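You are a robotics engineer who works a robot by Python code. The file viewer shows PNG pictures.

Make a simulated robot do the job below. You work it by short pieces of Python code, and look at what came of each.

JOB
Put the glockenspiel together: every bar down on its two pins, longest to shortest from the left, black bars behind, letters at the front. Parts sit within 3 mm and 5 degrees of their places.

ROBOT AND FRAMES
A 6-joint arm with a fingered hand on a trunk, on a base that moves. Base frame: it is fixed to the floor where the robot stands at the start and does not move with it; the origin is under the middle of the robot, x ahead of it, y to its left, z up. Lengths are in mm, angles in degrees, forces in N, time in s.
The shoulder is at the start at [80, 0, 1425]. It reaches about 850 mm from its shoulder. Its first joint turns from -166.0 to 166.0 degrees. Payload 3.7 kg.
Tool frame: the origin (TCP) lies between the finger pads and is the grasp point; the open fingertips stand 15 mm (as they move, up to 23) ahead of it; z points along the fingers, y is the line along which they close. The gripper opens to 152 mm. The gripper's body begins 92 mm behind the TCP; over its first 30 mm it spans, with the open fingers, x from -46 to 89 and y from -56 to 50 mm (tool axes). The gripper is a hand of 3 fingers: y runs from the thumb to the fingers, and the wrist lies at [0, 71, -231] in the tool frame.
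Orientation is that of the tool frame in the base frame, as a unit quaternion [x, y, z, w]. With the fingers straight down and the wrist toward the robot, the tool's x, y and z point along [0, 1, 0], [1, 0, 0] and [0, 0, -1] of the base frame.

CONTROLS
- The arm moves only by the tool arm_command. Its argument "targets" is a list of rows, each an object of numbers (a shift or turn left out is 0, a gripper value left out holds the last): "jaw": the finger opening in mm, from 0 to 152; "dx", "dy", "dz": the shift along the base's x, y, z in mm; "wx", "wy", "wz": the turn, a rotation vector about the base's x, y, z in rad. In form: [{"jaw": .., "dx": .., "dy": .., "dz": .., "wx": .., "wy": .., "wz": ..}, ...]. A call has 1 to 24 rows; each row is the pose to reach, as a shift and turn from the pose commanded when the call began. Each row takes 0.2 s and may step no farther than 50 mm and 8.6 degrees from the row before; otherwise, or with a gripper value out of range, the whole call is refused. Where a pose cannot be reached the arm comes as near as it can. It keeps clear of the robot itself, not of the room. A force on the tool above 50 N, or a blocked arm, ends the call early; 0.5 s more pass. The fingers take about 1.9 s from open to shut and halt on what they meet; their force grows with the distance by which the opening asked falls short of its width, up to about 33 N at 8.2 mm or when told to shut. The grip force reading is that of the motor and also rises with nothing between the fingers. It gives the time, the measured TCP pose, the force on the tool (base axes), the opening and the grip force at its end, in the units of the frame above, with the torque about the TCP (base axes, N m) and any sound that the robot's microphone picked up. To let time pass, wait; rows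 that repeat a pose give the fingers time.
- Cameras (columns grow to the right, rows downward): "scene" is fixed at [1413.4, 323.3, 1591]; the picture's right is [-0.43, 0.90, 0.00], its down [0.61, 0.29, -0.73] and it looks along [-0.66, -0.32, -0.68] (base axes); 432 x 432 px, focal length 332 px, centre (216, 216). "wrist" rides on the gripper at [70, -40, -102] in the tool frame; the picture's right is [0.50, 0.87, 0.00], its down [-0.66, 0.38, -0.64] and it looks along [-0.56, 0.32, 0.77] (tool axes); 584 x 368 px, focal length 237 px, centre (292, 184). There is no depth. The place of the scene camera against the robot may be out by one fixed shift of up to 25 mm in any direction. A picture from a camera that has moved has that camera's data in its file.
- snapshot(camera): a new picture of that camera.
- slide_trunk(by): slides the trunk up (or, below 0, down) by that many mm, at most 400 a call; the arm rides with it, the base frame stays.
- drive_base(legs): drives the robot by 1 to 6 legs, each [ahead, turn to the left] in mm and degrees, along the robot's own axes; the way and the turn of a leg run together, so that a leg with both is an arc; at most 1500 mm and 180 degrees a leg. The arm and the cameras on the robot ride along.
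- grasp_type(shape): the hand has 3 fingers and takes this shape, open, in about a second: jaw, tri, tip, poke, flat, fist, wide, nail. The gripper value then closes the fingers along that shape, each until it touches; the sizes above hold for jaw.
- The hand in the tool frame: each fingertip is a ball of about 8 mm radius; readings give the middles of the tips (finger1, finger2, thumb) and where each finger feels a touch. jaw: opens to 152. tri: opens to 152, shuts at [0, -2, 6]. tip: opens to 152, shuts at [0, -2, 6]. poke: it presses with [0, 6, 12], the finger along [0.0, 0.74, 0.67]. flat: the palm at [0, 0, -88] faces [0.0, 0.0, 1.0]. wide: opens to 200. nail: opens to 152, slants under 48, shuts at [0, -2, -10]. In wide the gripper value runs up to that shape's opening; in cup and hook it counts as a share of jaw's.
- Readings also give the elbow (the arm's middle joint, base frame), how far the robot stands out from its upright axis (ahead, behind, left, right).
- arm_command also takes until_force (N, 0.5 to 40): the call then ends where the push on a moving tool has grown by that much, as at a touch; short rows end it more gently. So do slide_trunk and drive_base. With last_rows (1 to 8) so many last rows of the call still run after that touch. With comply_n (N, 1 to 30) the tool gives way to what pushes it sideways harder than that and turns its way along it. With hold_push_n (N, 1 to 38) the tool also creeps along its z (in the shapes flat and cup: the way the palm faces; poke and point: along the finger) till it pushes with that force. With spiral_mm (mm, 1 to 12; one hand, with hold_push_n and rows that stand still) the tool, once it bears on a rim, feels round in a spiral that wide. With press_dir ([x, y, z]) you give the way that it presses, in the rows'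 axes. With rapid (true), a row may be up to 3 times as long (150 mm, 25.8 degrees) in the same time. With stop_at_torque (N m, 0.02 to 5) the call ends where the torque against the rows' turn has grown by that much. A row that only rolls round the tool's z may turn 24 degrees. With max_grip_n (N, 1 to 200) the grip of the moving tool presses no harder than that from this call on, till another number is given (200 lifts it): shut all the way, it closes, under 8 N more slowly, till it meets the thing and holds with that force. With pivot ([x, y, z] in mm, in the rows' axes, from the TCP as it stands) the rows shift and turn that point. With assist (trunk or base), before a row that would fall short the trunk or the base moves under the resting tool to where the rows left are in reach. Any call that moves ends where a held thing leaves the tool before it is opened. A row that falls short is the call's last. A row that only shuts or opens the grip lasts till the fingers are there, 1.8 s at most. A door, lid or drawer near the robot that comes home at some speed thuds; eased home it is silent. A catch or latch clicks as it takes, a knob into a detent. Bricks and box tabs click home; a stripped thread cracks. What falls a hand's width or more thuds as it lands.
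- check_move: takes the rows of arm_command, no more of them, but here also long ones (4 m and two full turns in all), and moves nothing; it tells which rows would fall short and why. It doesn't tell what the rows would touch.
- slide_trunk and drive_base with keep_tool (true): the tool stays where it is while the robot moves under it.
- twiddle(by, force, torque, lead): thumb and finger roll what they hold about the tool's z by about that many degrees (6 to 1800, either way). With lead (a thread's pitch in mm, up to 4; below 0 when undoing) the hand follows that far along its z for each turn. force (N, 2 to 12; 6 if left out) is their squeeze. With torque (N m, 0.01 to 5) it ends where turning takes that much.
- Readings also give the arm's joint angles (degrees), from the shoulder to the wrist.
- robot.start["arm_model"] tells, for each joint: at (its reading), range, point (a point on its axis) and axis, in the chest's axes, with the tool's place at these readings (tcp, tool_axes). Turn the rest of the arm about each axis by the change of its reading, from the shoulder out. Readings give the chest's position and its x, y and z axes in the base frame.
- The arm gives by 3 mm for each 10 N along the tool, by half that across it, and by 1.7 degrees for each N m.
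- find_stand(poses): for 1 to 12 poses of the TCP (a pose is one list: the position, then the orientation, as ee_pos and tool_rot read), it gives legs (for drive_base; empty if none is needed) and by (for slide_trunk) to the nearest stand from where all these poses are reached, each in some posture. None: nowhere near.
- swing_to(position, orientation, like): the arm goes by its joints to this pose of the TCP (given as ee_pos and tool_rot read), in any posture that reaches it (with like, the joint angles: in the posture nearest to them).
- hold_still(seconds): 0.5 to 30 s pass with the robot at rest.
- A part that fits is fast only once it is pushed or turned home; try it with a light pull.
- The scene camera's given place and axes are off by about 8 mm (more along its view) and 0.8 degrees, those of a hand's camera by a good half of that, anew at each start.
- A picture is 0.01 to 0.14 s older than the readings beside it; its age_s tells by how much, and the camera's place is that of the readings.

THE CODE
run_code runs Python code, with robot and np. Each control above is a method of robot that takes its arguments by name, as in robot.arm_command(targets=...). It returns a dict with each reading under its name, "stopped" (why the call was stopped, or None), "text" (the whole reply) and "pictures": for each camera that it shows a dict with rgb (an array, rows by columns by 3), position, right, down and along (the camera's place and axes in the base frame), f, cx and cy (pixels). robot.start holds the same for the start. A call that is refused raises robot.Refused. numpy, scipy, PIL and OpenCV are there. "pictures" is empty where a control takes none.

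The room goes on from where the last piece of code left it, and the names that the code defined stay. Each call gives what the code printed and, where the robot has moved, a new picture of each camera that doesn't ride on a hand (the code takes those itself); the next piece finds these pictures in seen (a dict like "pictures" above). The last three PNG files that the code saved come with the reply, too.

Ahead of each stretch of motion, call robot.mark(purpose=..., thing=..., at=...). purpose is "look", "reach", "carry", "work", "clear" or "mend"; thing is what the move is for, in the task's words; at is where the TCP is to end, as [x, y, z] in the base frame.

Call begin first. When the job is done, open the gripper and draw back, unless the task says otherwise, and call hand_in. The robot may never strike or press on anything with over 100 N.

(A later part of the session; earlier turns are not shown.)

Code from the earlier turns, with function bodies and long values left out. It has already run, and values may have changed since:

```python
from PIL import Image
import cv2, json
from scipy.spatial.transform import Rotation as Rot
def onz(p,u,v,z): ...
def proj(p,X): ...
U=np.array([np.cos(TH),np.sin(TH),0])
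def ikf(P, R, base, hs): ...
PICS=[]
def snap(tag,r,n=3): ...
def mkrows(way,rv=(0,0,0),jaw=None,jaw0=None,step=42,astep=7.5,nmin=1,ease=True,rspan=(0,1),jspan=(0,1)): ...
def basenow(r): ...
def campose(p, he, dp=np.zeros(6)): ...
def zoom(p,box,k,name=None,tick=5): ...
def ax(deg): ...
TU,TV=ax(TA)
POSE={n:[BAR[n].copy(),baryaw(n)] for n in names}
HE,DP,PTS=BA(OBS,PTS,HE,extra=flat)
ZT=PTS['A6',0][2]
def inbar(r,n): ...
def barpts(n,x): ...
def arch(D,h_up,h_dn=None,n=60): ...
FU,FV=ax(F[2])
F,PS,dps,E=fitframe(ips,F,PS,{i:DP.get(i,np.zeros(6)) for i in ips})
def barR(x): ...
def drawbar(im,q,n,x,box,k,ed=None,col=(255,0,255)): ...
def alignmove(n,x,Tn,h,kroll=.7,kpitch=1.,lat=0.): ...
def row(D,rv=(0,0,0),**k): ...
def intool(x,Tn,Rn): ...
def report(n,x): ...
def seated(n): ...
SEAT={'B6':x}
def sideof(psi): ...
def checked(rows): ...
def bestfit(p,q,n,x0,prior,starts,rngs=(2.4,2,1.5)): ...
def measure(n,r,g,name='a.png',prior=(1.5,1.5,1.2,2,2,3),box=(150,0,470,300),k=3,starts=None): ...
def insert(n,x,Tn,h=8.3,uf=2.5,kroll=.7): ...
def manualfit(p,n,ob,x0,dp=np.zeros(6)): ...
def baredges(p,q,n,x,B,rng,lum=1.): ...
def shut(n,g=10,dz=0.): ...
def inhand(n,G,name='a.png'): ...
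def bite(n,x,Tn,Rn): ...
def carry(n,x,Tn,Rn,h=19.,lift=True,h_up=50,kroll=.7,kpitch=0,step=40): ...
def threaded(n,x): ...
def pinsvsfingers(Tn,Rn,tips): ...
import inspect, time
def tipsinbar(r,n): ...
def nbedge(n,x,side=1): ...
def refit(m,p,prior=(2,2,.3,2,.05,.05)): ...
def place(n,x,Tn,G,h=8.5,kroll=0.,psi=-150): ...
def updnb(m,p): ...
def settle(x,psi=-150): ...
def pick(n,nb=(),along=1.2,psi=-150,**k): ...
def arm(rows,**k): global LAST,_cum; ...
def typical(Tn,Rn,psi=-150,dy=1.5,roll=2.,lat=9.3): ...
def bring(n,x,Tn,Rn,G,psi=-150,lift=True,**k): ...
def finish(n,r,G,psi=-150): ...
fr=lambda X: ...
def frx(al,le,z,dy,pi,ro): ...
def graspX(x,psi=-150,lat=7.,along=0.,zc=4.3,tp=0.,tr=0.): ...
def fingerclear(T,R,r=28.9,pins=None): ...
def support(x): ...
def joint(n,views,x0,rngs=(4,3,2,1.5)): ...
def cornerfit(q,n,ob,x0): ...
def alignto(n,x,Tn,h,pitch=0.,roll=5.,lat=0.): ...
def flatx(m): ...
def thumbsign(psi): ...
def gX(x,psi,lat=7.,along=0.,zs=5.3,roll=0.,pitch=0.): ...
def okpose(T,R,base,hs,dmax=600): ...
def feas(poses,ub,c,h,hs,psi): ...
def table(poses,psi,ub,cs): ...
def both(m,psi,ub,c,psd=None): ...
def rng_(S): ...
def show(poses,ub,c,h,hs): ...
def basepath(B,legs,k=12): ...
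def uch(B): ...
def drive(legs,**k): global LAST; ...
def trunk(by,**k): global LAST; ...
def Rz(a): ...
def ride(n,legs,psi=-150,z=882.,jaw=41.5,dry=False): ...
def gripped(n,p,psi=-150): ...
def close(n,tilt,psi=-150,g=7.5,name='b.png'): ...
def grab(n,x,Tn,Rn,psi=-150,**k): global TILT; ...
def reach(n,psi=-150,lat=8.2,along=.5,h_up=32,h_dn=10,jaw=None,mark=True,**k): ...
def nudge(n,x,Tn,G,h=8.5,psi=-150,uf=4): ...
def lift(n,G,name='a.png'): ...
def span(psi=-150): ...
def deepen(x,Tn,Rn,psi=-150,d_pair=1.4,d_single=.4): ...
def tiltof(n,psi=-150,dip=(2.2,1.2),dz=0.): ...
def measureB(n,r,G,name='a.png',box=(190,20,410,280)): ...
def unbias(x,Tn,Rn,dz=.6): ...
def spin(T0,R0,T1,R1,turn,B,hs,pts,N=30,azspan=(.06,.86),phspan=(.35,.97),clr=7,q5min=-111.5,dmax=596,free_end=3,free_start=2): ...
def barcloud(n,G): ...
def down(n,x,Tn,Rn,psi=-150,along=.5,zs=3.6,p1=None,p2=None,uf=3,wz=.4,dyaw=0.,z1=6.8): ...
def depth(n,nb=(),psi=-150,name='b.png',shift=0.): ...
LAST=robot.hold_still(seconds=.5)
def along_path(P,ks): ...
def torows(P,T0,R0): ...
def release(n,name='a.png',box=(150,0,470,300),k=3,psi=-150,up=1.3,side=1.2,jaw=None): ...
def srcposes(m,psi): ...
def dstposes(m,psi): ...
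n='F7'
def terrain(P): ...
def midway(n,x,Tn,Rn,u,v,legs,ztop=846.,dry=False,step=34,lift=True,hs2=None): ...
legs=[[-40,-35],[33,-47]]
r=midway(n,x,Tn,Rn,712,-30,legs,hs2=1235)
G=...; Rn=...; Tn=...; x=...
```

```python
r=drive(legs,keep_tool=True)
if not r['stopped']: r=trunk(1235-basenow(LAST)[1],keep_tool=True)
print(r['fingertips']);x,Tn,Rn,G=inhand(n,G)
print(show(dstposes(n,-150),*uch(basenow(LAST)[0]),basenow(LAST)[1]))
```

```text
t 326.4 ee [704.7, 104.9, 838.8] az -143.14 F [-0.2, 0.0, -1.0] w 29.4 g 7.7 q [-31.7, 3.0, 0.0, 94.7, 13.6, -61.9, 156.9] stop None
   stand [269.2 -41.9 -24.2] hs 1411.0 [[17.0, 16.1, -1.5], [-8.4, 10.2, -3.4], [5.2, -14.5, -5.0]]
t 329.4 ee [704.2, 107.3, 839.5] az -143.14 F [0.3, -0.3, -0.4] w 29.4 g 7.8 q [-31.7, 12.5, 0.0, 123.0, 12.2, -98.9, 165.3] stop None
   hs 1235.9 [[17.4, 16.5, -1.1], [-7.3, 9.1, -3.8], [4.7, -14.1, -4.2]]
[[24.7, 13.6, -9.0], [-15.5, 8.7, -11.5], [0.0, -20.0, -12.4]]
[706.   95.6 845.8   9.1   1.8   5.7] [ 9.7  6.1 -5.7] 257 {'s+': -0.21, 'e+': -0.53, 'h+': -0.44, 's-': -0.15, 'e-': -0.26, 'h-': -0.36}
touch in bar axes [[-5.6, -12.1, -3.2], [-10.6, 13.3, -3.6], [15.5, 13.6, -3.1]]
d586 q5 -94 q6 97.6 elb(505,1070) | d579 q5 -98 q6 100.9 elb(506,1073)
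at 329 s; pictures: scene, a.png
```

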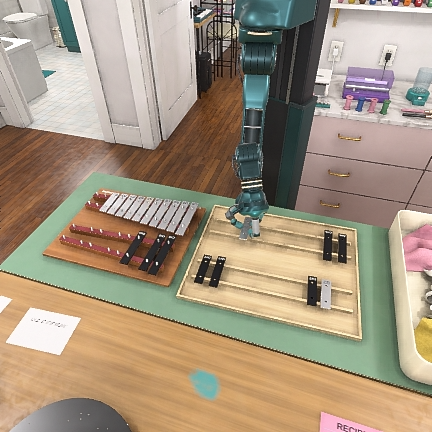

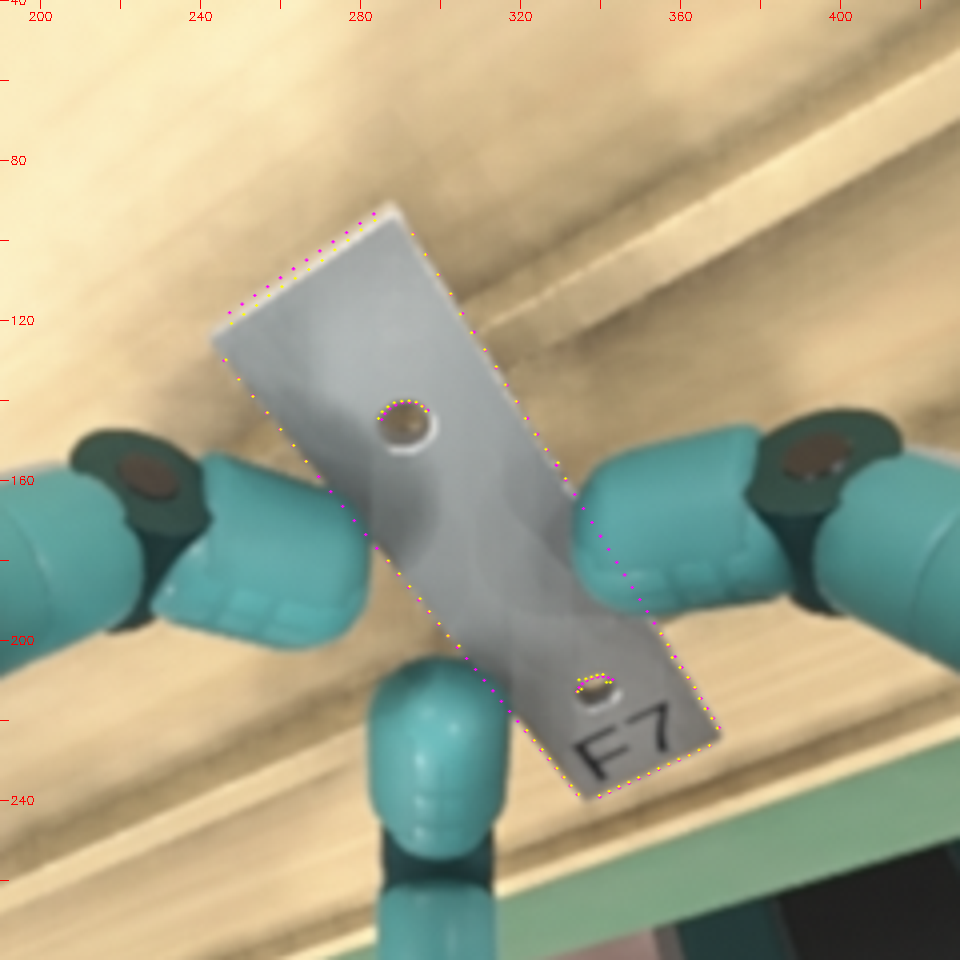

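```python
def nbcheck(p,ms):
    q=campose(p,HE,p['dp']);ds=[]
    for m in ms:
        sc,xx,ed,sd=bestfit(p,q,m,SEAT[m],(2,2,.5,1,.3,.5),[(0,0,0,0)],(3,2,1.5));d=xx-SEAT[m];e=np.array([d[:3]@FU,d[:3]@FV,d[2],d[3]]);print(' ',m,'vs seat',e.round(2),len(ed),round(sc),sd[:3].round(2));ds.append(e)
    return np.median(ds,0)
r=carry(n,x,Tn,Rn,kroll=0,kpitch=1,lift=False,step=36,h_up=32)
x,Tn,Rn,G=measure(n,r,G);bite(n,x,Tn,Rn);e=nbcheck(PICS[-1],['E7','D7','C7'])
```

```text
t 333.3 ee [782.3, -404.2, 853.3] az -144.11 F [0.3, 0.4, -0.5] w 29.3 g 7.6 q [33.2, 54.5, 0.0, 47.3, 39.3, -94.3, 100.9] stop None
   arm error change [-0.1 -1.7 -2.1]
[[24.7, 13.6, -9.0], [-15.5, 8.7, -11.5], [0.0, -20.0, -12.4]] [[17.7, 15.6, -1.4], [-7.7, 10.5, -3.8], [5.7, -14.7, -4.8]]
pins 1 0 dp [-0.07 -0.27 -0.02] [-0.01  0.    0.  ] med 0.1
in tool [ 9.55  6.05 -4.61] shift [-0.1  0.1 -1.1  0.4  0.7 -1.1] edges 88 score 283 sd [0.31 0.14 0.62 0.12 0.35 0.73 0.32 0.32]
yaw err 0.53 pitch 0.8 roll 4.4 | pin minus hole (along,left,height): [[0.86, 1.55, 16.0], [0.87, 1.06, 15.3]]
touch in bar axes [[-4.7, -11.9, -2.1], [-11.9, 13.1, -2.4], [16.7, 12.9, -0.9]]
  E7 vs seat [ 0.02 -0.16 -0.02  0.02] 41 99 [0.18 0.24 0.45]
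  D7 vs seat [ 0.04  0.26 -0.36  0.27] 72 259 [0.27 0.39 0.53]
  C7 vs seat [-1.63  1.99 -1.67  0.21] 80 263 [0.29 0.49 0.48]
at 333 s; pictures: scene, a.png
```

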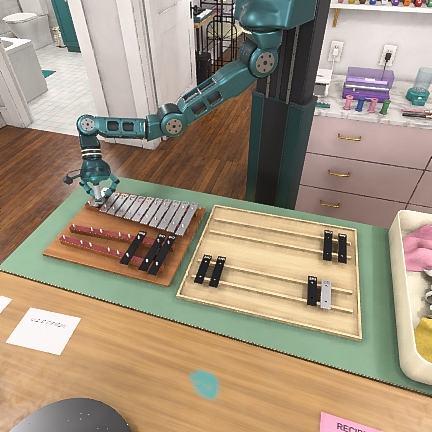

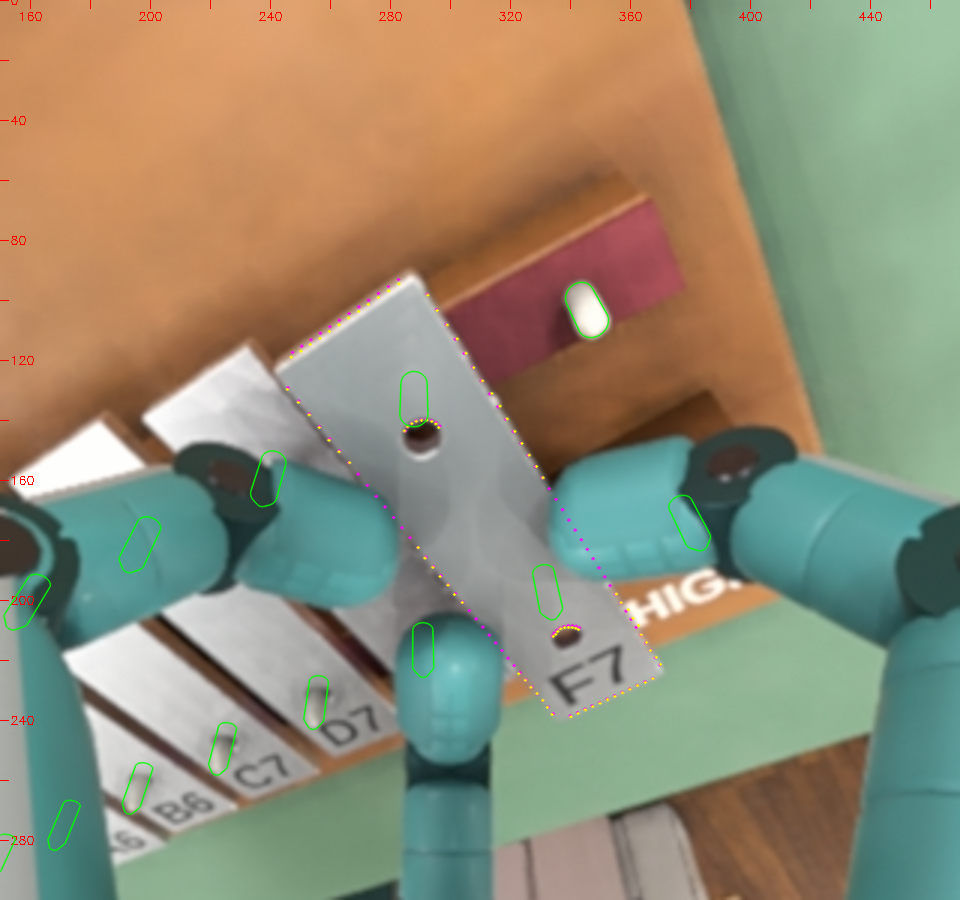

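```python
def insert(n,x,Tn,h=8.3,uf=2.5,kroll=0.):
    D1,rv=alignmove(n,x,Tn,15.8,kroll);D2,_=alignmove(n,x,Tn,h,kroll)
    k=max(2,int(np.ceil(np.linalg.norm(D1)/4.5)));fs=np.arange(1,k+1)/k
    rows=[row(D1*[min(1,f_*1.6),min(1,f_*1.6),f_**1.5],rv*min(1,f_*1.6)) for f_ in fs]+[row(D1+(D2-D1)*f_,rv) for f_ in(.22,.5,.78,1)]
    print('insert',D2.round(1),np.degrees(rv).round(1));r=arm(checked(rows),until_force=uf);print(r.get('touch'));return r
x,Tn,Rn,G=place(n,x,Tn,G,h=9.)
```

```text
insert [ 0.8  1.5 -6.6] [ 0.1 -0.8 -0.5]
t 335.1 ee [785.0, -402.2, 850.9] az -144.61 F [1.1, -0.5, 1.4] w 29.4 g 7.8 q [33.2, 53.8, 0.0, 47.8, 40.1, -93.5, 101.1] stop stopped in row 6: the force on the tool changed by as much as was asked; the commanded pose now lies on the row's line, as far along as the tool got
   arm error change [1.9 0.5 4.2]
[[16.6, 16.1, -1.1], [-8.4, 10.3, -4.2], [4.7, -13.8, -4.3]]
pins 1 0 dp [-1.03 -0.38  0.33] [-0.01  0.02  0.  ] med 0.1
in tool [ 9.37  5.9  -3.98] shift [ 0.   0.2 -0.6 -0.2  0.5  1. ] edges 89 score 279 sd [0.25 0.12 0.52 0.1  0.32 0.82 0.38 0.42]
yaw err -0.21 pitch 0.4 roll 5.6 | pin minus hole (along,left,height): [[-1.26, -0.61, 12.8], [-1.25, -0.41, 12.4]]
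threaded False
at 335 s; pictures: scene, a.png
```

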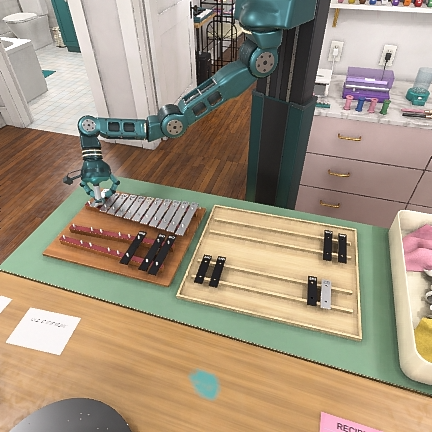

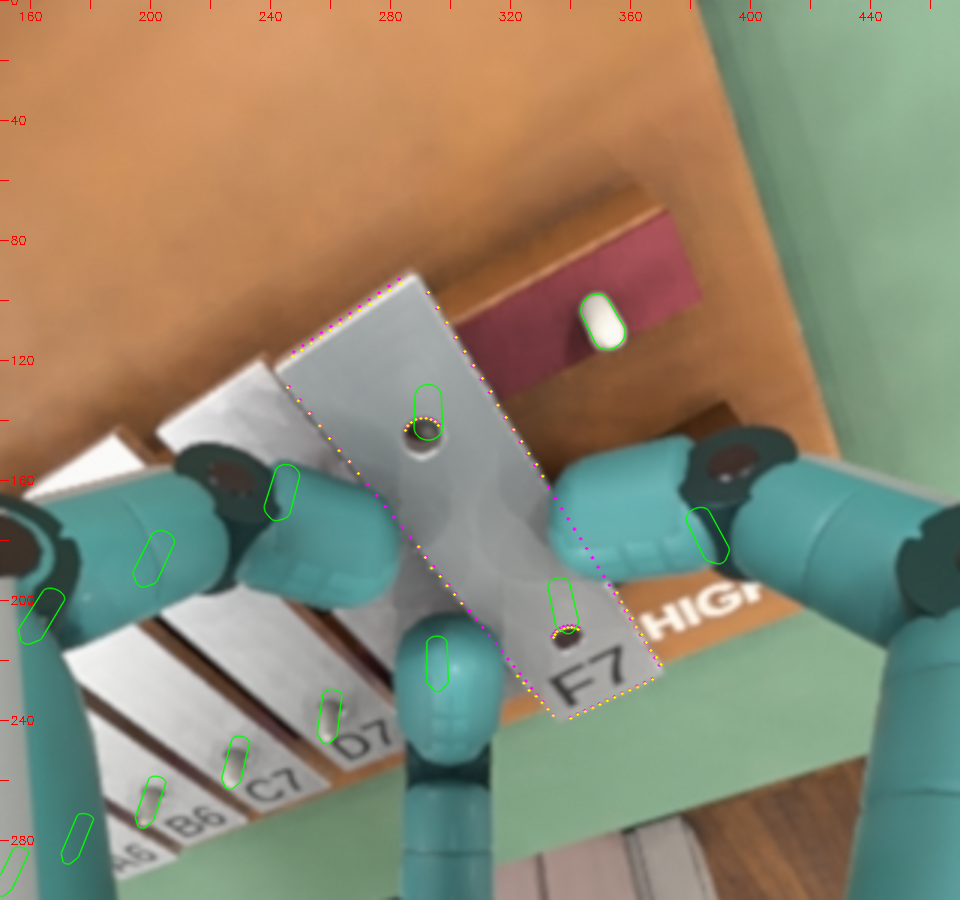

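```python
def nudge(n,x,Tn,G,h=9.,psi=-150,uf=4,bias=(0,0)):
    D,rv=alignmove(n,x,Tn,h,0.,kpitch=.7);D=D+FU*bias[0]+FV*bias[1];print('nudge',D.round(1),np.degrees(rv).round(1))
    r=arm(checked([row(D*[1,1,0]+[0,0,.3]),row(D*[1,1,.2],rv*.5),row(D*[1,1,.6],rv),row(D,rv)]),until_force=uf);print(r.get('touch'))
    x,Tn,Rn,G=measure(n,r,G);ok=threaded(n,x);print('threaded',ok)
    if ok: release(n,name='b.png',psi=psi)
    return x,Tn,Rn,G
x,Tn,Rn,G=nudge(n,x,Tn,G,h=9.3,bias=(-.1,0))
```

```text
nudge [-1.3 -0.6 -3.2] [ 0.  -0.3  0.2]
t 336.2 ee [783.2, -403.5, 846.8] az -144.61 F [-0.5, 0.5, -1.3] w 29.4 g 7.4 q [33.4, 53.7, 0.0, 47.4, 40.1, -93.3, 100.6] stop None
   arm error change [-0.5 -0.7 -0.9]
[[17.1, 15.8, -0.3], [-7.9, 10.1, -3.9], [5.4, -14.4, -4.4]]
pins 1 0 dp [-0.53 -0.25  0.12] [-0.01  0.01  0.  ] med 0.06
in tool [ 9.36  5.92 -4.17] shift [-0.   0.   0.2  0.3 -0.3  0.2] edges 89 score 257 sd [0.19 0.09 0.37 0.1  0.26 0.78 0.44 0.3 ]
yaw err 0.06 pitch 0.1 roll 5.8 | pin minus hole (along,left,height): [[0.66, 0.5, 8.9], [0.66, 0.45, 8.7]]
threaded True
t 337.6 ee [783.4, -403.6, 848.6] az -144.61 F [0.0, 0.3, 0.2] w 39.8 g 0.1 q [33.4, 53.7, 0.0, 47.6, 40.1, -93.4, 100.8] stop None
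   arm error change [0.  1.1 0.5]
40.393262008860596 [[24.2, 14.6, -10.6], [-24.9, 14.1, -10.1], [0.1, -28.1, -10.1]] None
pins 1 0 dp [-0.35 -0.14  0.15] [-0.    0.01  0.  ] med 0.09
SEATED? F7 score 312 yaw err 0.43 pitch 0.1 roll 0.3 | pin minus hole (along,left,height): [[1.01, -0.34, -1.6], [1.02, -0.74, -1.7]]
at 338 s; pictures: scene, a.png, b.png
```

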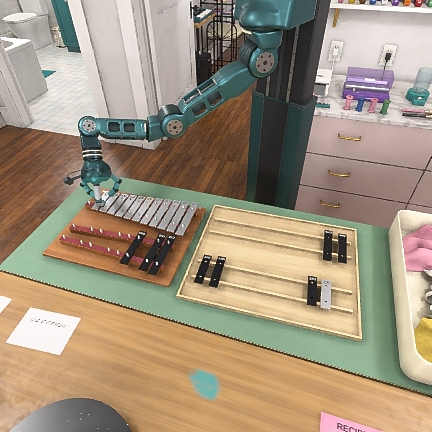

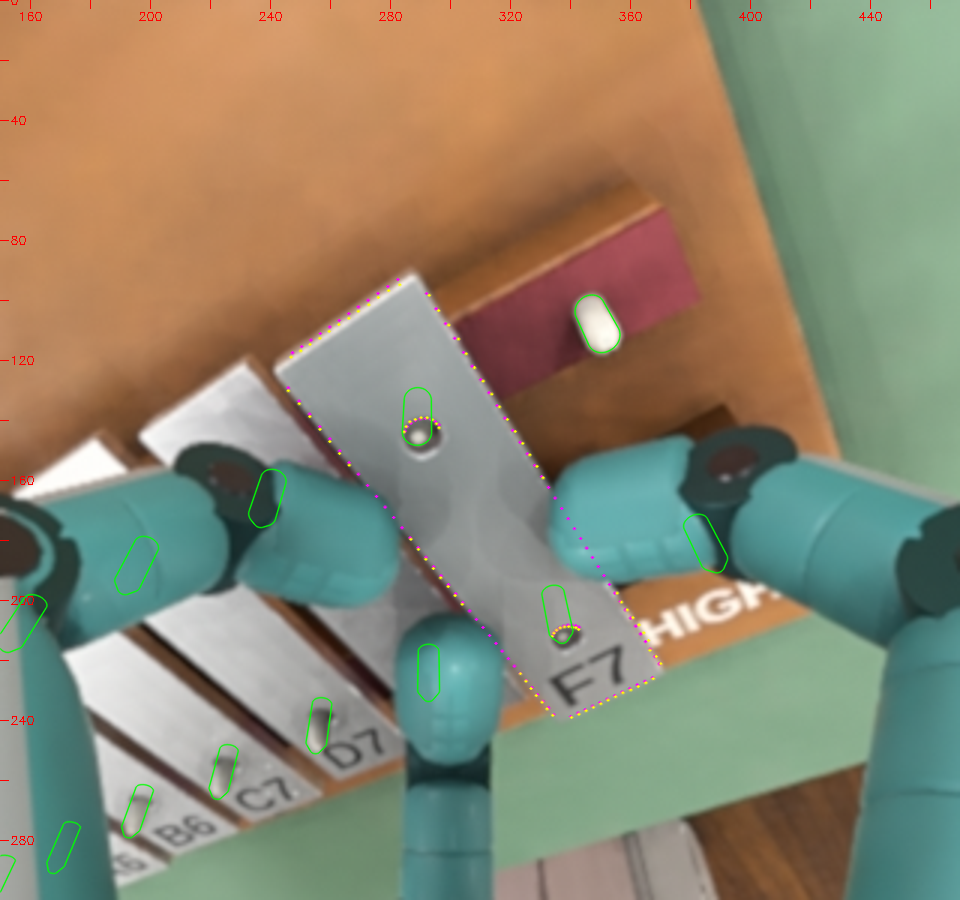

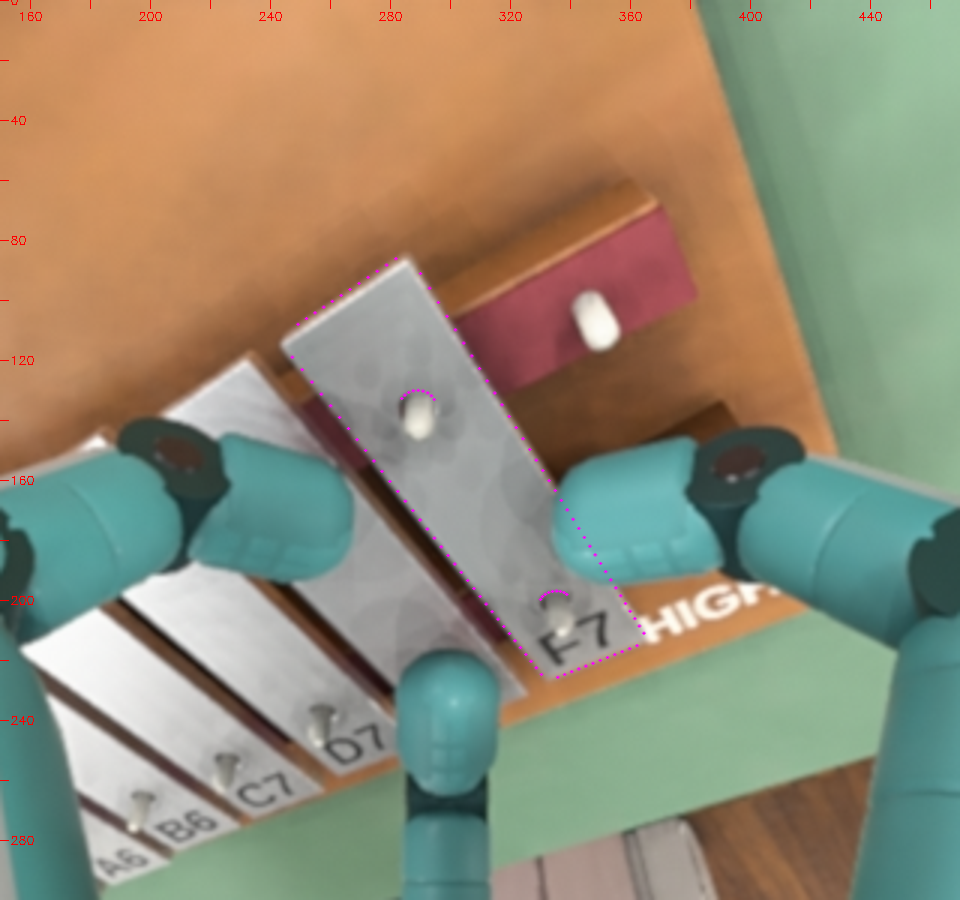

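```python
src=inspect.getsource(ride).replace('zs=19,roll=3','zs=19');exec(src)
n='G7';B,hs=basenow(LAST);ub,c,h=uch(B);print(ub,c,h,show(srcposes(n,-150),ub,c,56.3,hs))
JAWNOW=41.5   # 40.4 now: near enough, no change of the opening
r=ride(n,[[0,56.3-h]])
if not r['stopped']:
    x,Tn,Rn=reach(n,h_up=0,mark=False,lat=9.);print(refit('F#7',PICS[-1])[1].round(1));print(nbedge(n,x,-1),span())
```

```text
270.2 -42.2 -24.1 d565 q5 -65 q6 169.1 elb(573,1032) | d577 q5 -62 q6 169.0 elb(579,1042) | d569 q5 -67 q6 169.6 elb(580,1044)
ride way u,v [(657, -596), (824, -430), (923, -216), (943, 19), (881, 247)] end stand [270.2 -42.2  56.3] max u 270.2
t 340.9 ee [741.5, -487.7, 882.5] az 139.18 F [-0.2, -0.5, -0.3] w 39.8 g 0.1 q [36.0, 50.0, 0.0, 62.9, 6.8, -73.4, 170.1] stop None
   arm error change [-0.5 -1.6  0.5]
t 344.9 ee [824.1, 392.9, 882.8] az -139.29 F [-0.1, -0.1, 0.2] w 39.8 g 0.1 q [36.0, 50.0, 0.0, 62.8, 6.8, -73.3, 170.0] stop None
   stand [270.6 -42.4  57.4] hs 1236.0 None
t 346.1 ee [832.0, 381.8, 831.2] az -140.57 F [-0.2, 0.4, -0.1] w 39.8 g 0.1 q [37.2, 48.5, 0.0, 54.9, 7.3, -64.1, 168.7] stop None
   arm error change [ 0.3 -1.6 -2.1]
[[24.2, 14.6, -10.6], [-24.9, 14.1, -10.1], [0.1, -28.1, -10.1]]
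G7 seen minus map [-0.46  0.19 -0.16  0.21  0.01 -0.01] edges 101 score 305 med 0.38
 neighbour F#7 [-1.2 -0.6 -0.2  0.5  0.  -0. ] score 213 sd [0.12 0.05 0.21 0.09]
[836.6 338.5 824.1  11.8   0.   -0. ]
(array([24.1790608 , 23.47485331, 22.77064583]), 'F#7') 42.441852320744374
at 346 s; pictures: scene, a.png
```

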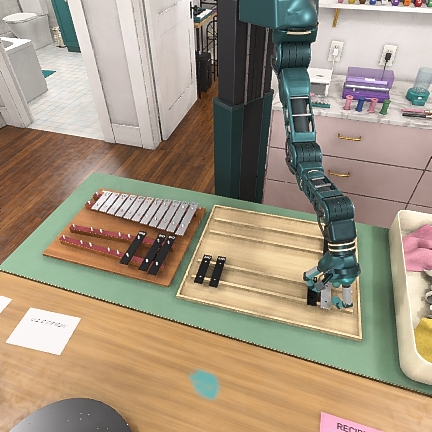

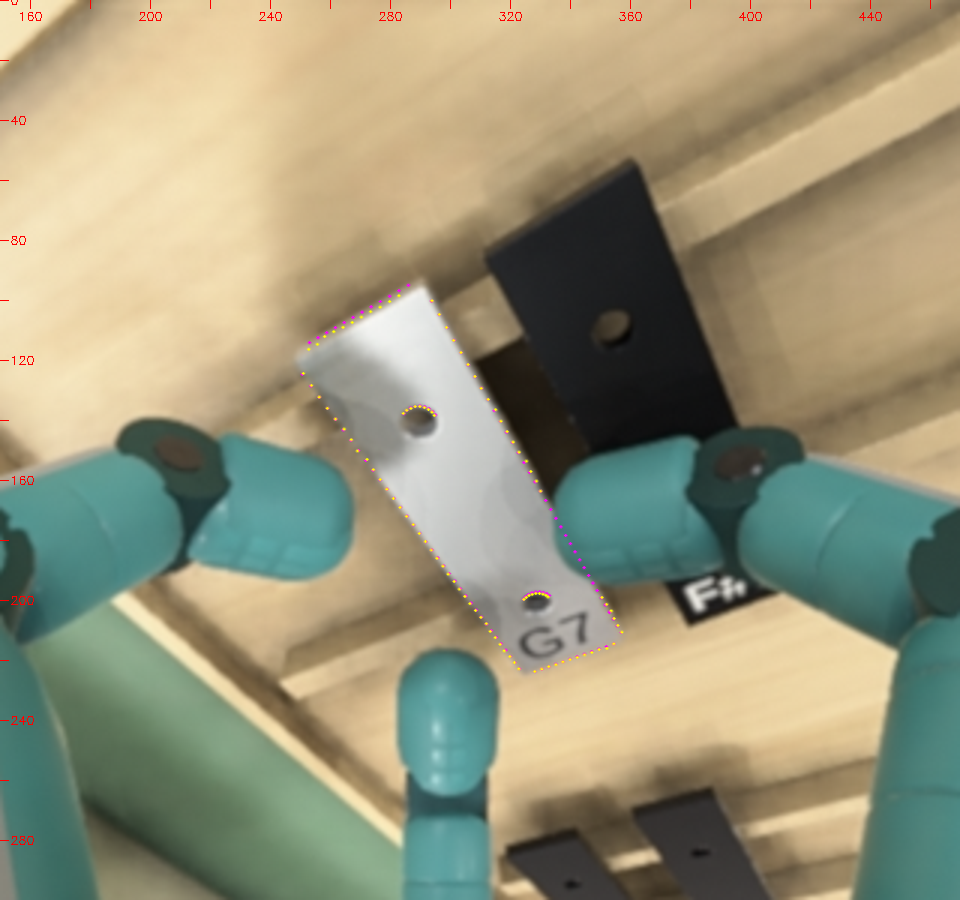

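```python
POSE['F#7']=[np.array([836.9,338.7,ZT]),11.7]
sp_=span();r=down(n,x,Tn,Rn,along=.3,p1=sp_-20.0,p2=sp_-11.2,zs=3.4,uf=3.5,z1=6.9,dyaw=.6)
x,Tn,Rn=depth(n,shift=6)
```

```text
edge 60.0 pair 22.4 31.2 single -20.0 -11.2 other edge 23.7
t 347.7 ee [827.4, 393.0, 819.2] az -140.16 F [0.4, -0.4, 0.1] w 39.7 g 0.1 q [36.1, 48.7, 0.0, 51.8, 7.0, -61.1, 169.1] stop None
   arm error change [-1.5  1.8  2. ]
descend [ -3.1   9.4 -14. ] [ 0.2 -0.1  0.8]
tips [[-0.9, -9.0, 5.2], [-26.4, 33.4, 5.0], [22.6, 33.0, 4.9]] touch []
  G7 moved [-1.2  6.7 -0.2  0.6  0.  -0. ] score 333 z sd 0.24 bias 0.35 ball height 5.1
  tips [[-0.5, -16.5, 5.5], [-25.6, 26.1, 5.2], [23.4, 25.3, 5.2]]
at 348 s; pictures: scene, b.png
```

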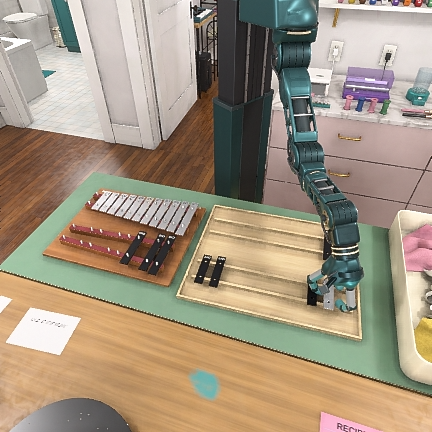

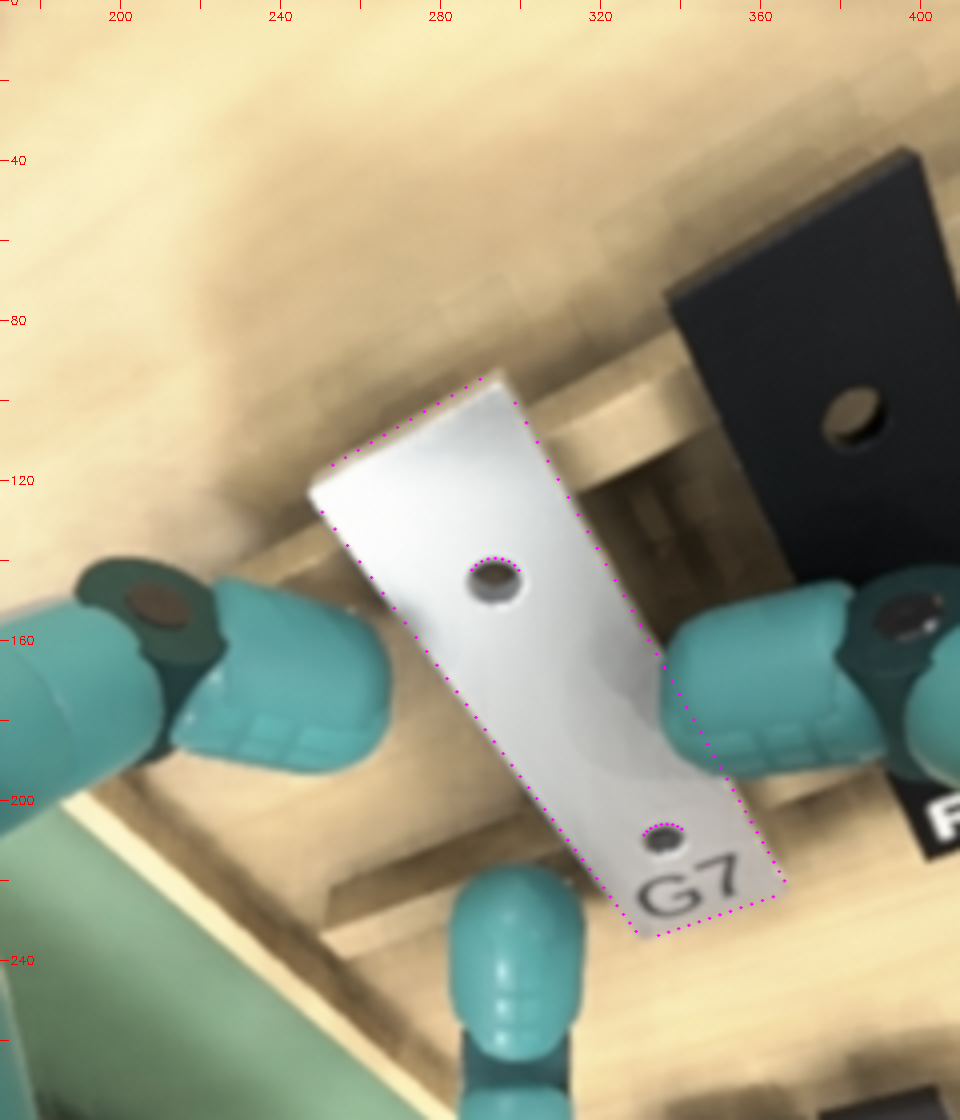

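```python
a_,b_=ax(POSE[n][1]);D=-b_*1.6+a_*1.2+[0,0,-1.5]
r=arm([row(D*.7),row(D)],until_force=3.5);x,Tn,Rn=depth(n,name=None);hb=Tn[2]+9.9-x[2]
def close(n,tilt,psi=-150,g=7.5,name='b.png',hold=2):
    D,rv=tilt
    r=arm(checked([row(D*f_,rv*f_,jaw=0.) for f_ in(.2,.6,1)+(1,)*hold]),max_grip_n=g);inbar(r,n);print(r['fingertips'],r.get('touch'))
    p=snap('grip'+n,r);x,Tn,Rn=gripped(n,p,psi);bite(n,x,Tn,Rn);box=(190,20,410,280)
    if name: Image.fromarray(drawbar(zoom(p,box,4,None,20),campose(p,HE),n,x,box,4)).save(name)
    if sum(t is not None for t in (r.get('touch') or []))<3: print('!!! fewer than three touches')
    return x,Tn,Rn,intool(x,Tn,Rn)
if 2.8<hb<4.5 and not r['stopped']: x,Tn,Rn,G=close(n,tiltof(n,dip=(1.6,1.4),dz=hb-3.8),hold=3)
```

```text
t 348.4 ee [829.1, 390.9, 817.0] az -140.16 F [-0.1, 0.2, -0.2] w 39.7 g 0.1 q [36.3, 48.7, 0.0, 51.4, 7.2, -60.8, 168.8] stop None
   arm error change [ 0.2 -0.7 -0.7]
  G7 moved [ 0.3 -0.1 -0.2  0.   0.  -0. ] score 323 z sd 0.25 bias 0.18 ball height 3.0
  tips [[0.2, -17.2, 3.0], [-24.8, 24.8, 3.1], [24.2, 24.0, 3.2]]
t 349.7 ee [827.5, 391.8, 817.5] az -139.96 F [-0.4, -0.9, 1.2] w 31.6 g 7.4 q [36.0, 50.2, 0.0, 48.7, 6.3, -60.9, 169.0] stop None
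   arm error change [-1.4  1.2  0.4]
tips [[-1.8, -15.4, 3.9], [-19.4, 21.6, 4.5], [17.5, 22.1, 3.2]] touch [[-3.0, -10.9, -4.0], [-16.4, 14.6, -3.8], [14.6, 15.9, -3.5]]
[[23.2, 13.4, -10.1], [-17.7, 10.3, -11.2], [0.2, -22.0, -10.6]] [[18.6, 12.0, -2.3], [-10.2, 10.9, -2.8], [4.1, -16.6, -3.7]]
gripped: moved by [-1.1  0.4 -0.6  1.1  0.1  1.2] score 285 in tool [ 8.6  5.1 -6.3]
touch in bar axes [[-1.3, -12.2, -3.5], [-14.2, 13.6, -3.9], [16.8, 14.3, -3.5]]
at 350 s; pictures: scene, b.png
```

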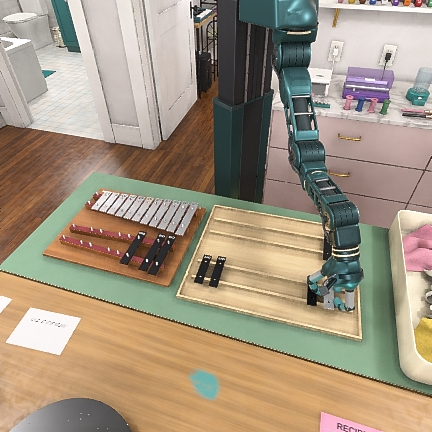

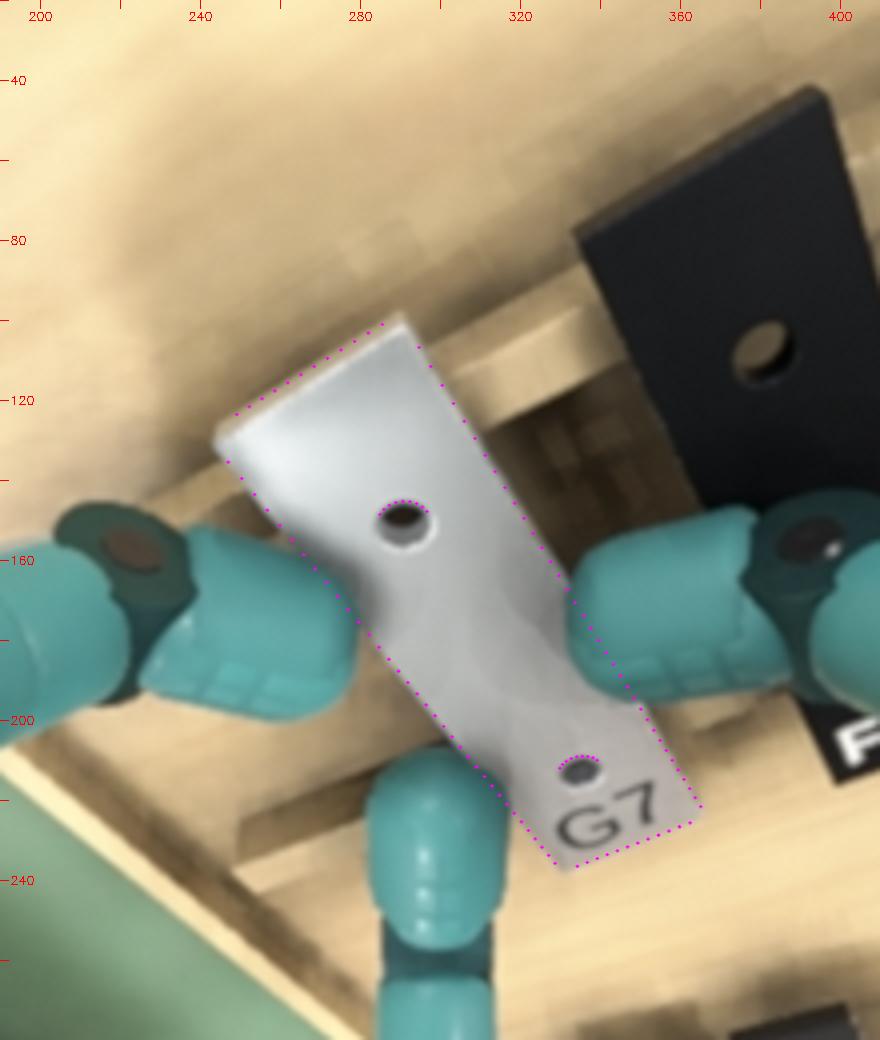

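```python
legs=[[-60,-8],[0,-52],[36,-9]]
r=midway(n,x,Tn,Rn,872,30,legs)
if not r['stopped'] and sum(t is not None for t in r['touch'])==3: x,Tn,Rn,G=inhand(n,G)
```

```text
d [527, 532, 539, 546, 554, 544, 538, 536, 538, 531, 524, 517, 511] q5 [-79, -78, -76, -74, -72, -74, -75, -75, -74, -76, -77, -78, -79] q6 [154, 155, 156, 157, 157, 160, 162, 164, 165, 166, 167, 168, 169] elbow [(560, 998), (558, 1009), (555, 1024), (561, 1008), (564, 1008), (569, 995), (574, 985), (574, 985)]
stands [[270.2, -42.2, 57.4], [253.2, -66.9, 53.4], [234.5, -90.3, 49.4], [234.5, -90.3, 23.4], [234.5, -90.3, -2.6], [252.4, -91.8, -7.1], [270.1, -94.8, -11.6]]
t 352.2 ee [855.2, 184.9, 837.1] az -143.14 F [0.2, 0.6, -0.3] w 30.5 g 7.3 q [58.0, 41.1, 0.0, 72.0, 17.2, -79.0, 153.3] stop None
   arm error change [ 2.6 -0.4 -2.7]
[[23.2, 13.4, -10.1], [-16.6, 9.8, -11.2], [0.7, -20.8, -10.8]] [[18.2, 13.1, -1.9], [-9.7, 11.1, -4.5], [4.8, -15.2, -4.4]]
[857.7 174.3 844.5   7.9   1.2   4.3] [ 9.5  4.5 -6.8] 264 {'s+': -0.21, 'e+': -0.35, 'h+': -0.56, 's-': -0.21, 'e-': -0.24, 'h-': -0.16}
touch in bar axes [[-3.3, -12.2, -3.7], [-15.0, 13.3, -3.5], [15.0, 13.3, -3.8]]
at 352 s; pictures: scene, a.png
```

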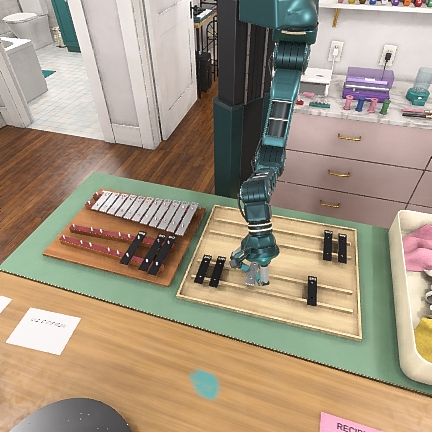

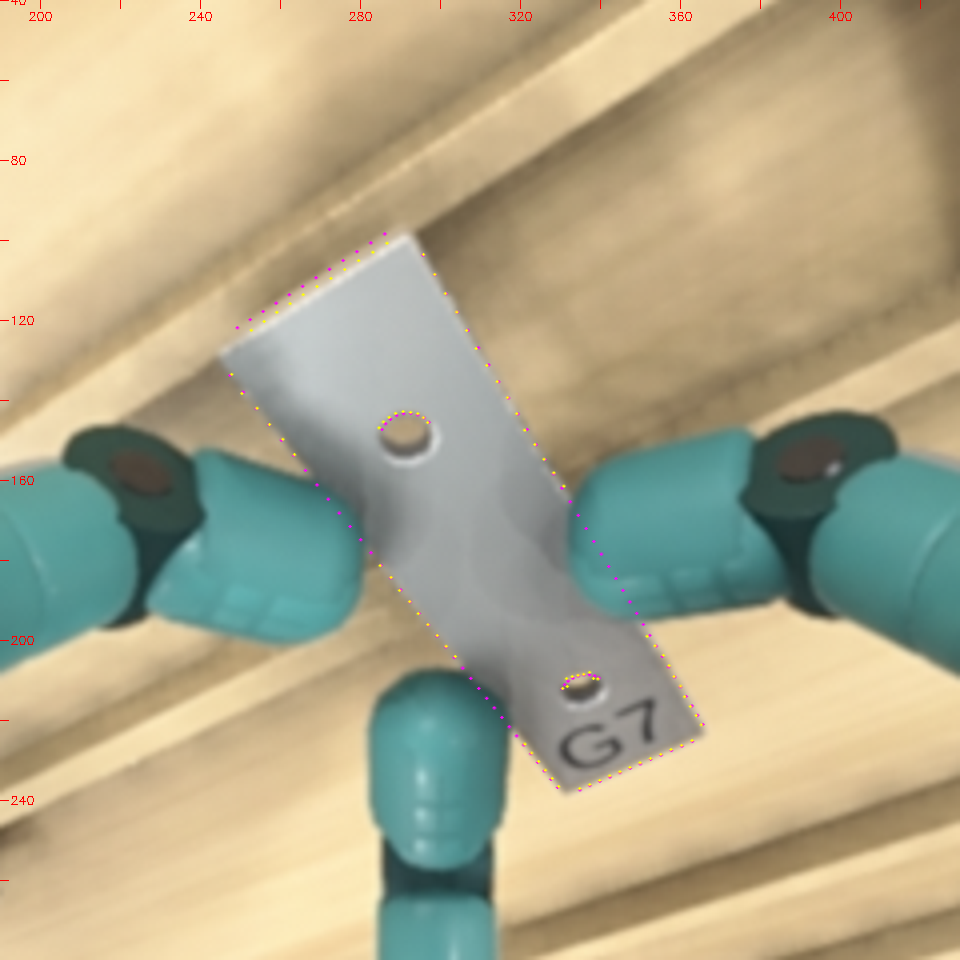

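```python
r=drive(legs,keep_tool=True)
if not r['stopped']:
    x,Tn,Rn,G=inhand(n,G,None);print(show(dstposes(n,-150),*uch(basenow(LAST)[0]),basenow(LAST)[1]))
    r=carry(n,x,Tn,Rn,kroll=0,kpitch=1,lift=False,step=38,h_up=32)
    x,Tn,Rn,G=measure(n,r,G);bite(n,x,Tn,Rn);e=nbcheck(PICS[-1],['F7','E7','D7'])
```

```text
t 363.2 ee [854.4, 184.7, 838.5] az -143.14 F [-0.3, 0.0, -0.3] w 30.6 g 7.6 q [-26.7, 37.6, 0.0, 78.7, 7.3, -78.9, 168.5] stop None
   stand [270.7 -94.8 -11.1] hs 1235.4 [[16.4, 13.0, -1.6], [-10.0, 11.2, -3.8], [5.5, -14.9, -3.6]]
[857.4 174.2 845.    8.    1.4   4.3] [ 9.6  4.8 -6.5] 265 {'s+': -0.22, 'e+': -0.17, 'h+': -0.06, 's-': -0.17, 'e-': -0.14, 'h-': -0.07}
touch in bar axes [[-3.9, -10.4, -3.9], [-15.1, 13.7, -4.1], [15.3, 12.7, -4.2]]
d580 q5 -96 q6 98.8 elb(506,1059) | d573 q5 -100 q6 102.0 elb(507,1063)
t 368.1 ee [785.0, -436.3, 856.9] az -142.99 F [0.1, -0.5, 0.5] w 30.5 g 7.7 q [46.6, 52.9, 0.0, 51.3, 39.2, -97.2, 101.4] stop None
   arm error change [-0.5 -0.9  1.7]
[[23.4, 13.1, -8.9], [-16.6, 9.8, -11.2], [-0.2, -21.3, -12.3]] [[17.3, 13.8, -1.8], [-9.2, 11.0, -3.6], [5.3, -15.1, -3.9]]
pins 0 0 dp [0. 0. 0.] [0. 0. 0.] med None
in tool [ 8.91  5.43 -4.94] shift [-0.9  0.1 -1.5 -0.2  0.1  0.9] edges 86 score 235 sd [0.26 0.1  0.48 0.1  0.34 0.91 0.42 0.3 ]
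yaw err 0.0 pitch 0.3 roll 5.1 | pin minus hole (along,left,height): [[1.64, -0.1, 19.7], [1.64, -0.11, 19.4]]
touch in bar axes [[-3.2, -11.7, -1.8], [-13.6, 12.9, -2.9], [16.2, 12.9, -2.5]]
  F7 vs seat [ 1.5   0.24  2.53 -0.37] 51 139 [0.36 0.39 0.83]
  E7 vs seat [ 0.21  0.87 -0.01  0.08] 69 257 [0.18 0.23 0.33]
  D7 vs seat [-1.24  2.53 -1.57  0.51] 78 267 [0.31 0.49 0.5 ]
at 368 s; pictures: scene, a.png
```

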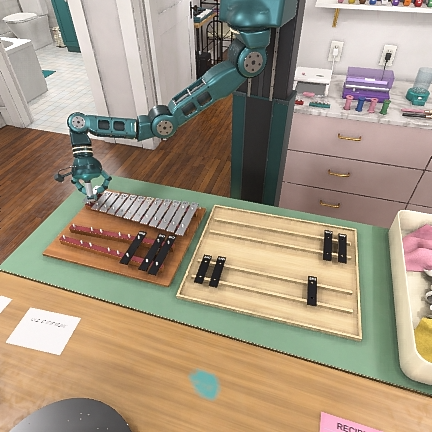

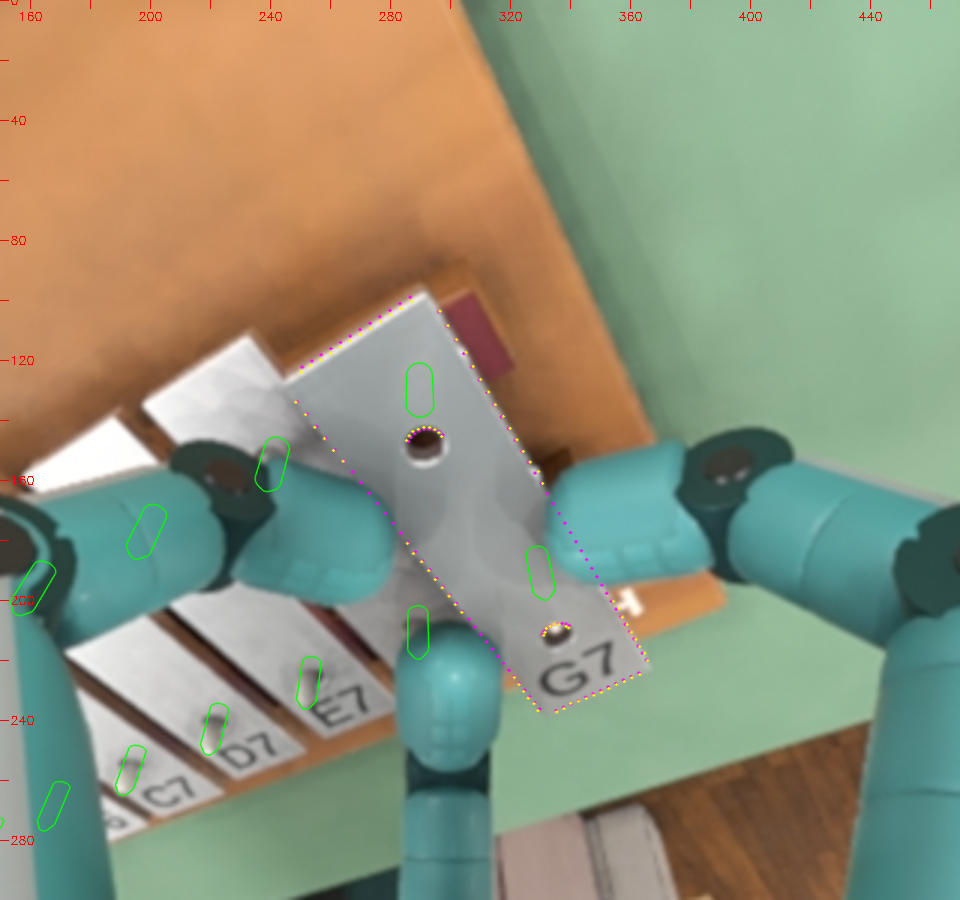

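```python
pR=[z for z in PICS if z['tag']=='relF7'][-1];qR=campose(pR,HE,pR['dp']);p=PICS[-1];q=campose(p,HE)
def patchat(p,q,c,z,half=7,res=.25):
    g=np.arange(-half,half+.01,res);X=c*[1,1,0]+FU*g[:,None,None]+FV*g[None,:,None]+[0,0,z];uv=np.array([proj(q,k) for k in X.reshape(-1,3)]).reshape(len(g),len(g),2).astype(np.float32)
    return cv2.remap(p['rgb'].astype(np.float32),uv[...,0]-.0,uv[...,1]-.0,cv2.INTER_CUBIC)
feat={'felt far corner':(onz(qR,362.5,69,838.5),838.5),'felt near corner':(onz(qR,381.5,99,838.5),838.5)}
bF=barpts('F7',np.r_[SEAT['F7'][:2],842.7,SEAT['F7'][3],0,0]);feat['F7 fl']=(bF['fl'],842.7)
bE=barpts('E7',seated('E7'));feat['E7 fl']=(bE['fl'],842.7)
for m in('D7','C7'): feat[m+' nr']=(barpts(m,seated(m))['nr'],842.7);feat[m+' nl']=(barpts(m,seated(m))['nl'],842.7)
ims=[]
for k,(c,z) in feat.items():
    A=patchat(pR,qR,c,z,4.5);Bp=patchat(p,q,c,z,8);m=cv2.matchTemplate(Bp,A,cv2.TM_CCOEFF_NORMED);i,j=np.unravel_index(m.argmax(),m.shape)
    print(k,'seen shifted by (along,left)',(np.array([i,j])-14)*.25,m.max().round(2));ims.append(np.vstack([cv2.resize(patchat(pR,qR,c,z,8),(130,130)),cv2.resize(Bp,(130,130))]))
Image.fromarray(np.hstack(ims).clip(0,255).astype(np.uint8)).save('a.png')
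```

```text
felt far corner seen shifted by (along,left) [ 0.25 -2.25] 0.55
felt near corner seen shifted by (along,left) [0.25 0.  ] 0.85
F7 fl seen shifted by (along,left) [0.  0.5] 0.94
E7 fl seen shifted by (along,left) [-0.75  3.5 ] 0.12
D7 nr seen shifted by (along,left) [-3.5 -3.5] -0.02
D7 nl seen shifted by (along,left) [-0.25  1.  ] 0.97
C7 nr seen shifted by (along,left) [-0.25  1.25] 0.96
C7 nl seen shifted by (along,left) [0. 1.] 0.97
at 368 s; pictures: a.png
```

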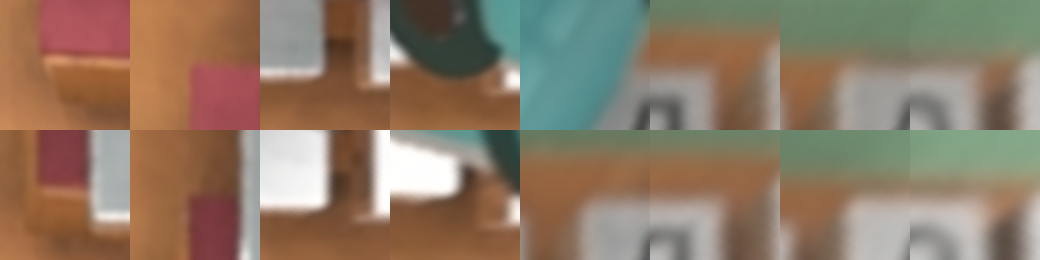

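```python
x=unbias(x,Tn,Rn,-.6);off=FU*.1+FV*.2;x[:3]-=off;Tn=Tn-off;report(n,x)
r=insert(n,x,Tn,h=9.2,uf=3.2)
x,Tn,Rn,G=measure(n,r,G,box=(220,70,400,260),k=5);print('threaded',threaded(n,x))
```

```text
yaw err 0.0 pitch 0.3 roll 5.1 | pin minus hole (along,left,height): [[1.31, 0.27, 20.3], [1.31, 0.27, 20.0]]
insert [  1.3   0.5 -10.9] [ 0.  -0.3 -0. ]
t 369.6 ee [787.7, -435.8, 845.4] az -143.14 F [-3.4, 1.0, 1.6] w 30.6 g 7.7 q [46.7, 52.8, 0.0, 48.9, 39.5, -95.2, 99.9] stop None
   arm error change [ 1.4 -0.  -0.6]
[[16.4, 13.7, -2.6], [-8.7, 11.6, -3.9], [4.9, -14.8, -3.9]]
pins 0 0 dp [0. 0. 0.] [0. 0. 0.] med None
in tool [ 9.6   4.77 -6.37] shift [ 0.9 -0.1  1.4  0.2  0.1  1.4] edges 86 score 262 sd [0.36 0.14 0.65 0.12 0.35 0.97 0.11 0.35]
yaw err 0.09 pitch 0.0 roll 6.6 | pin minus hole (along,left,height): [[-1.12, 0.1, 9.0], [-1.12, 0.02, 9.0]]
threaded True
at 370 s; pictures: scene, a.png
```

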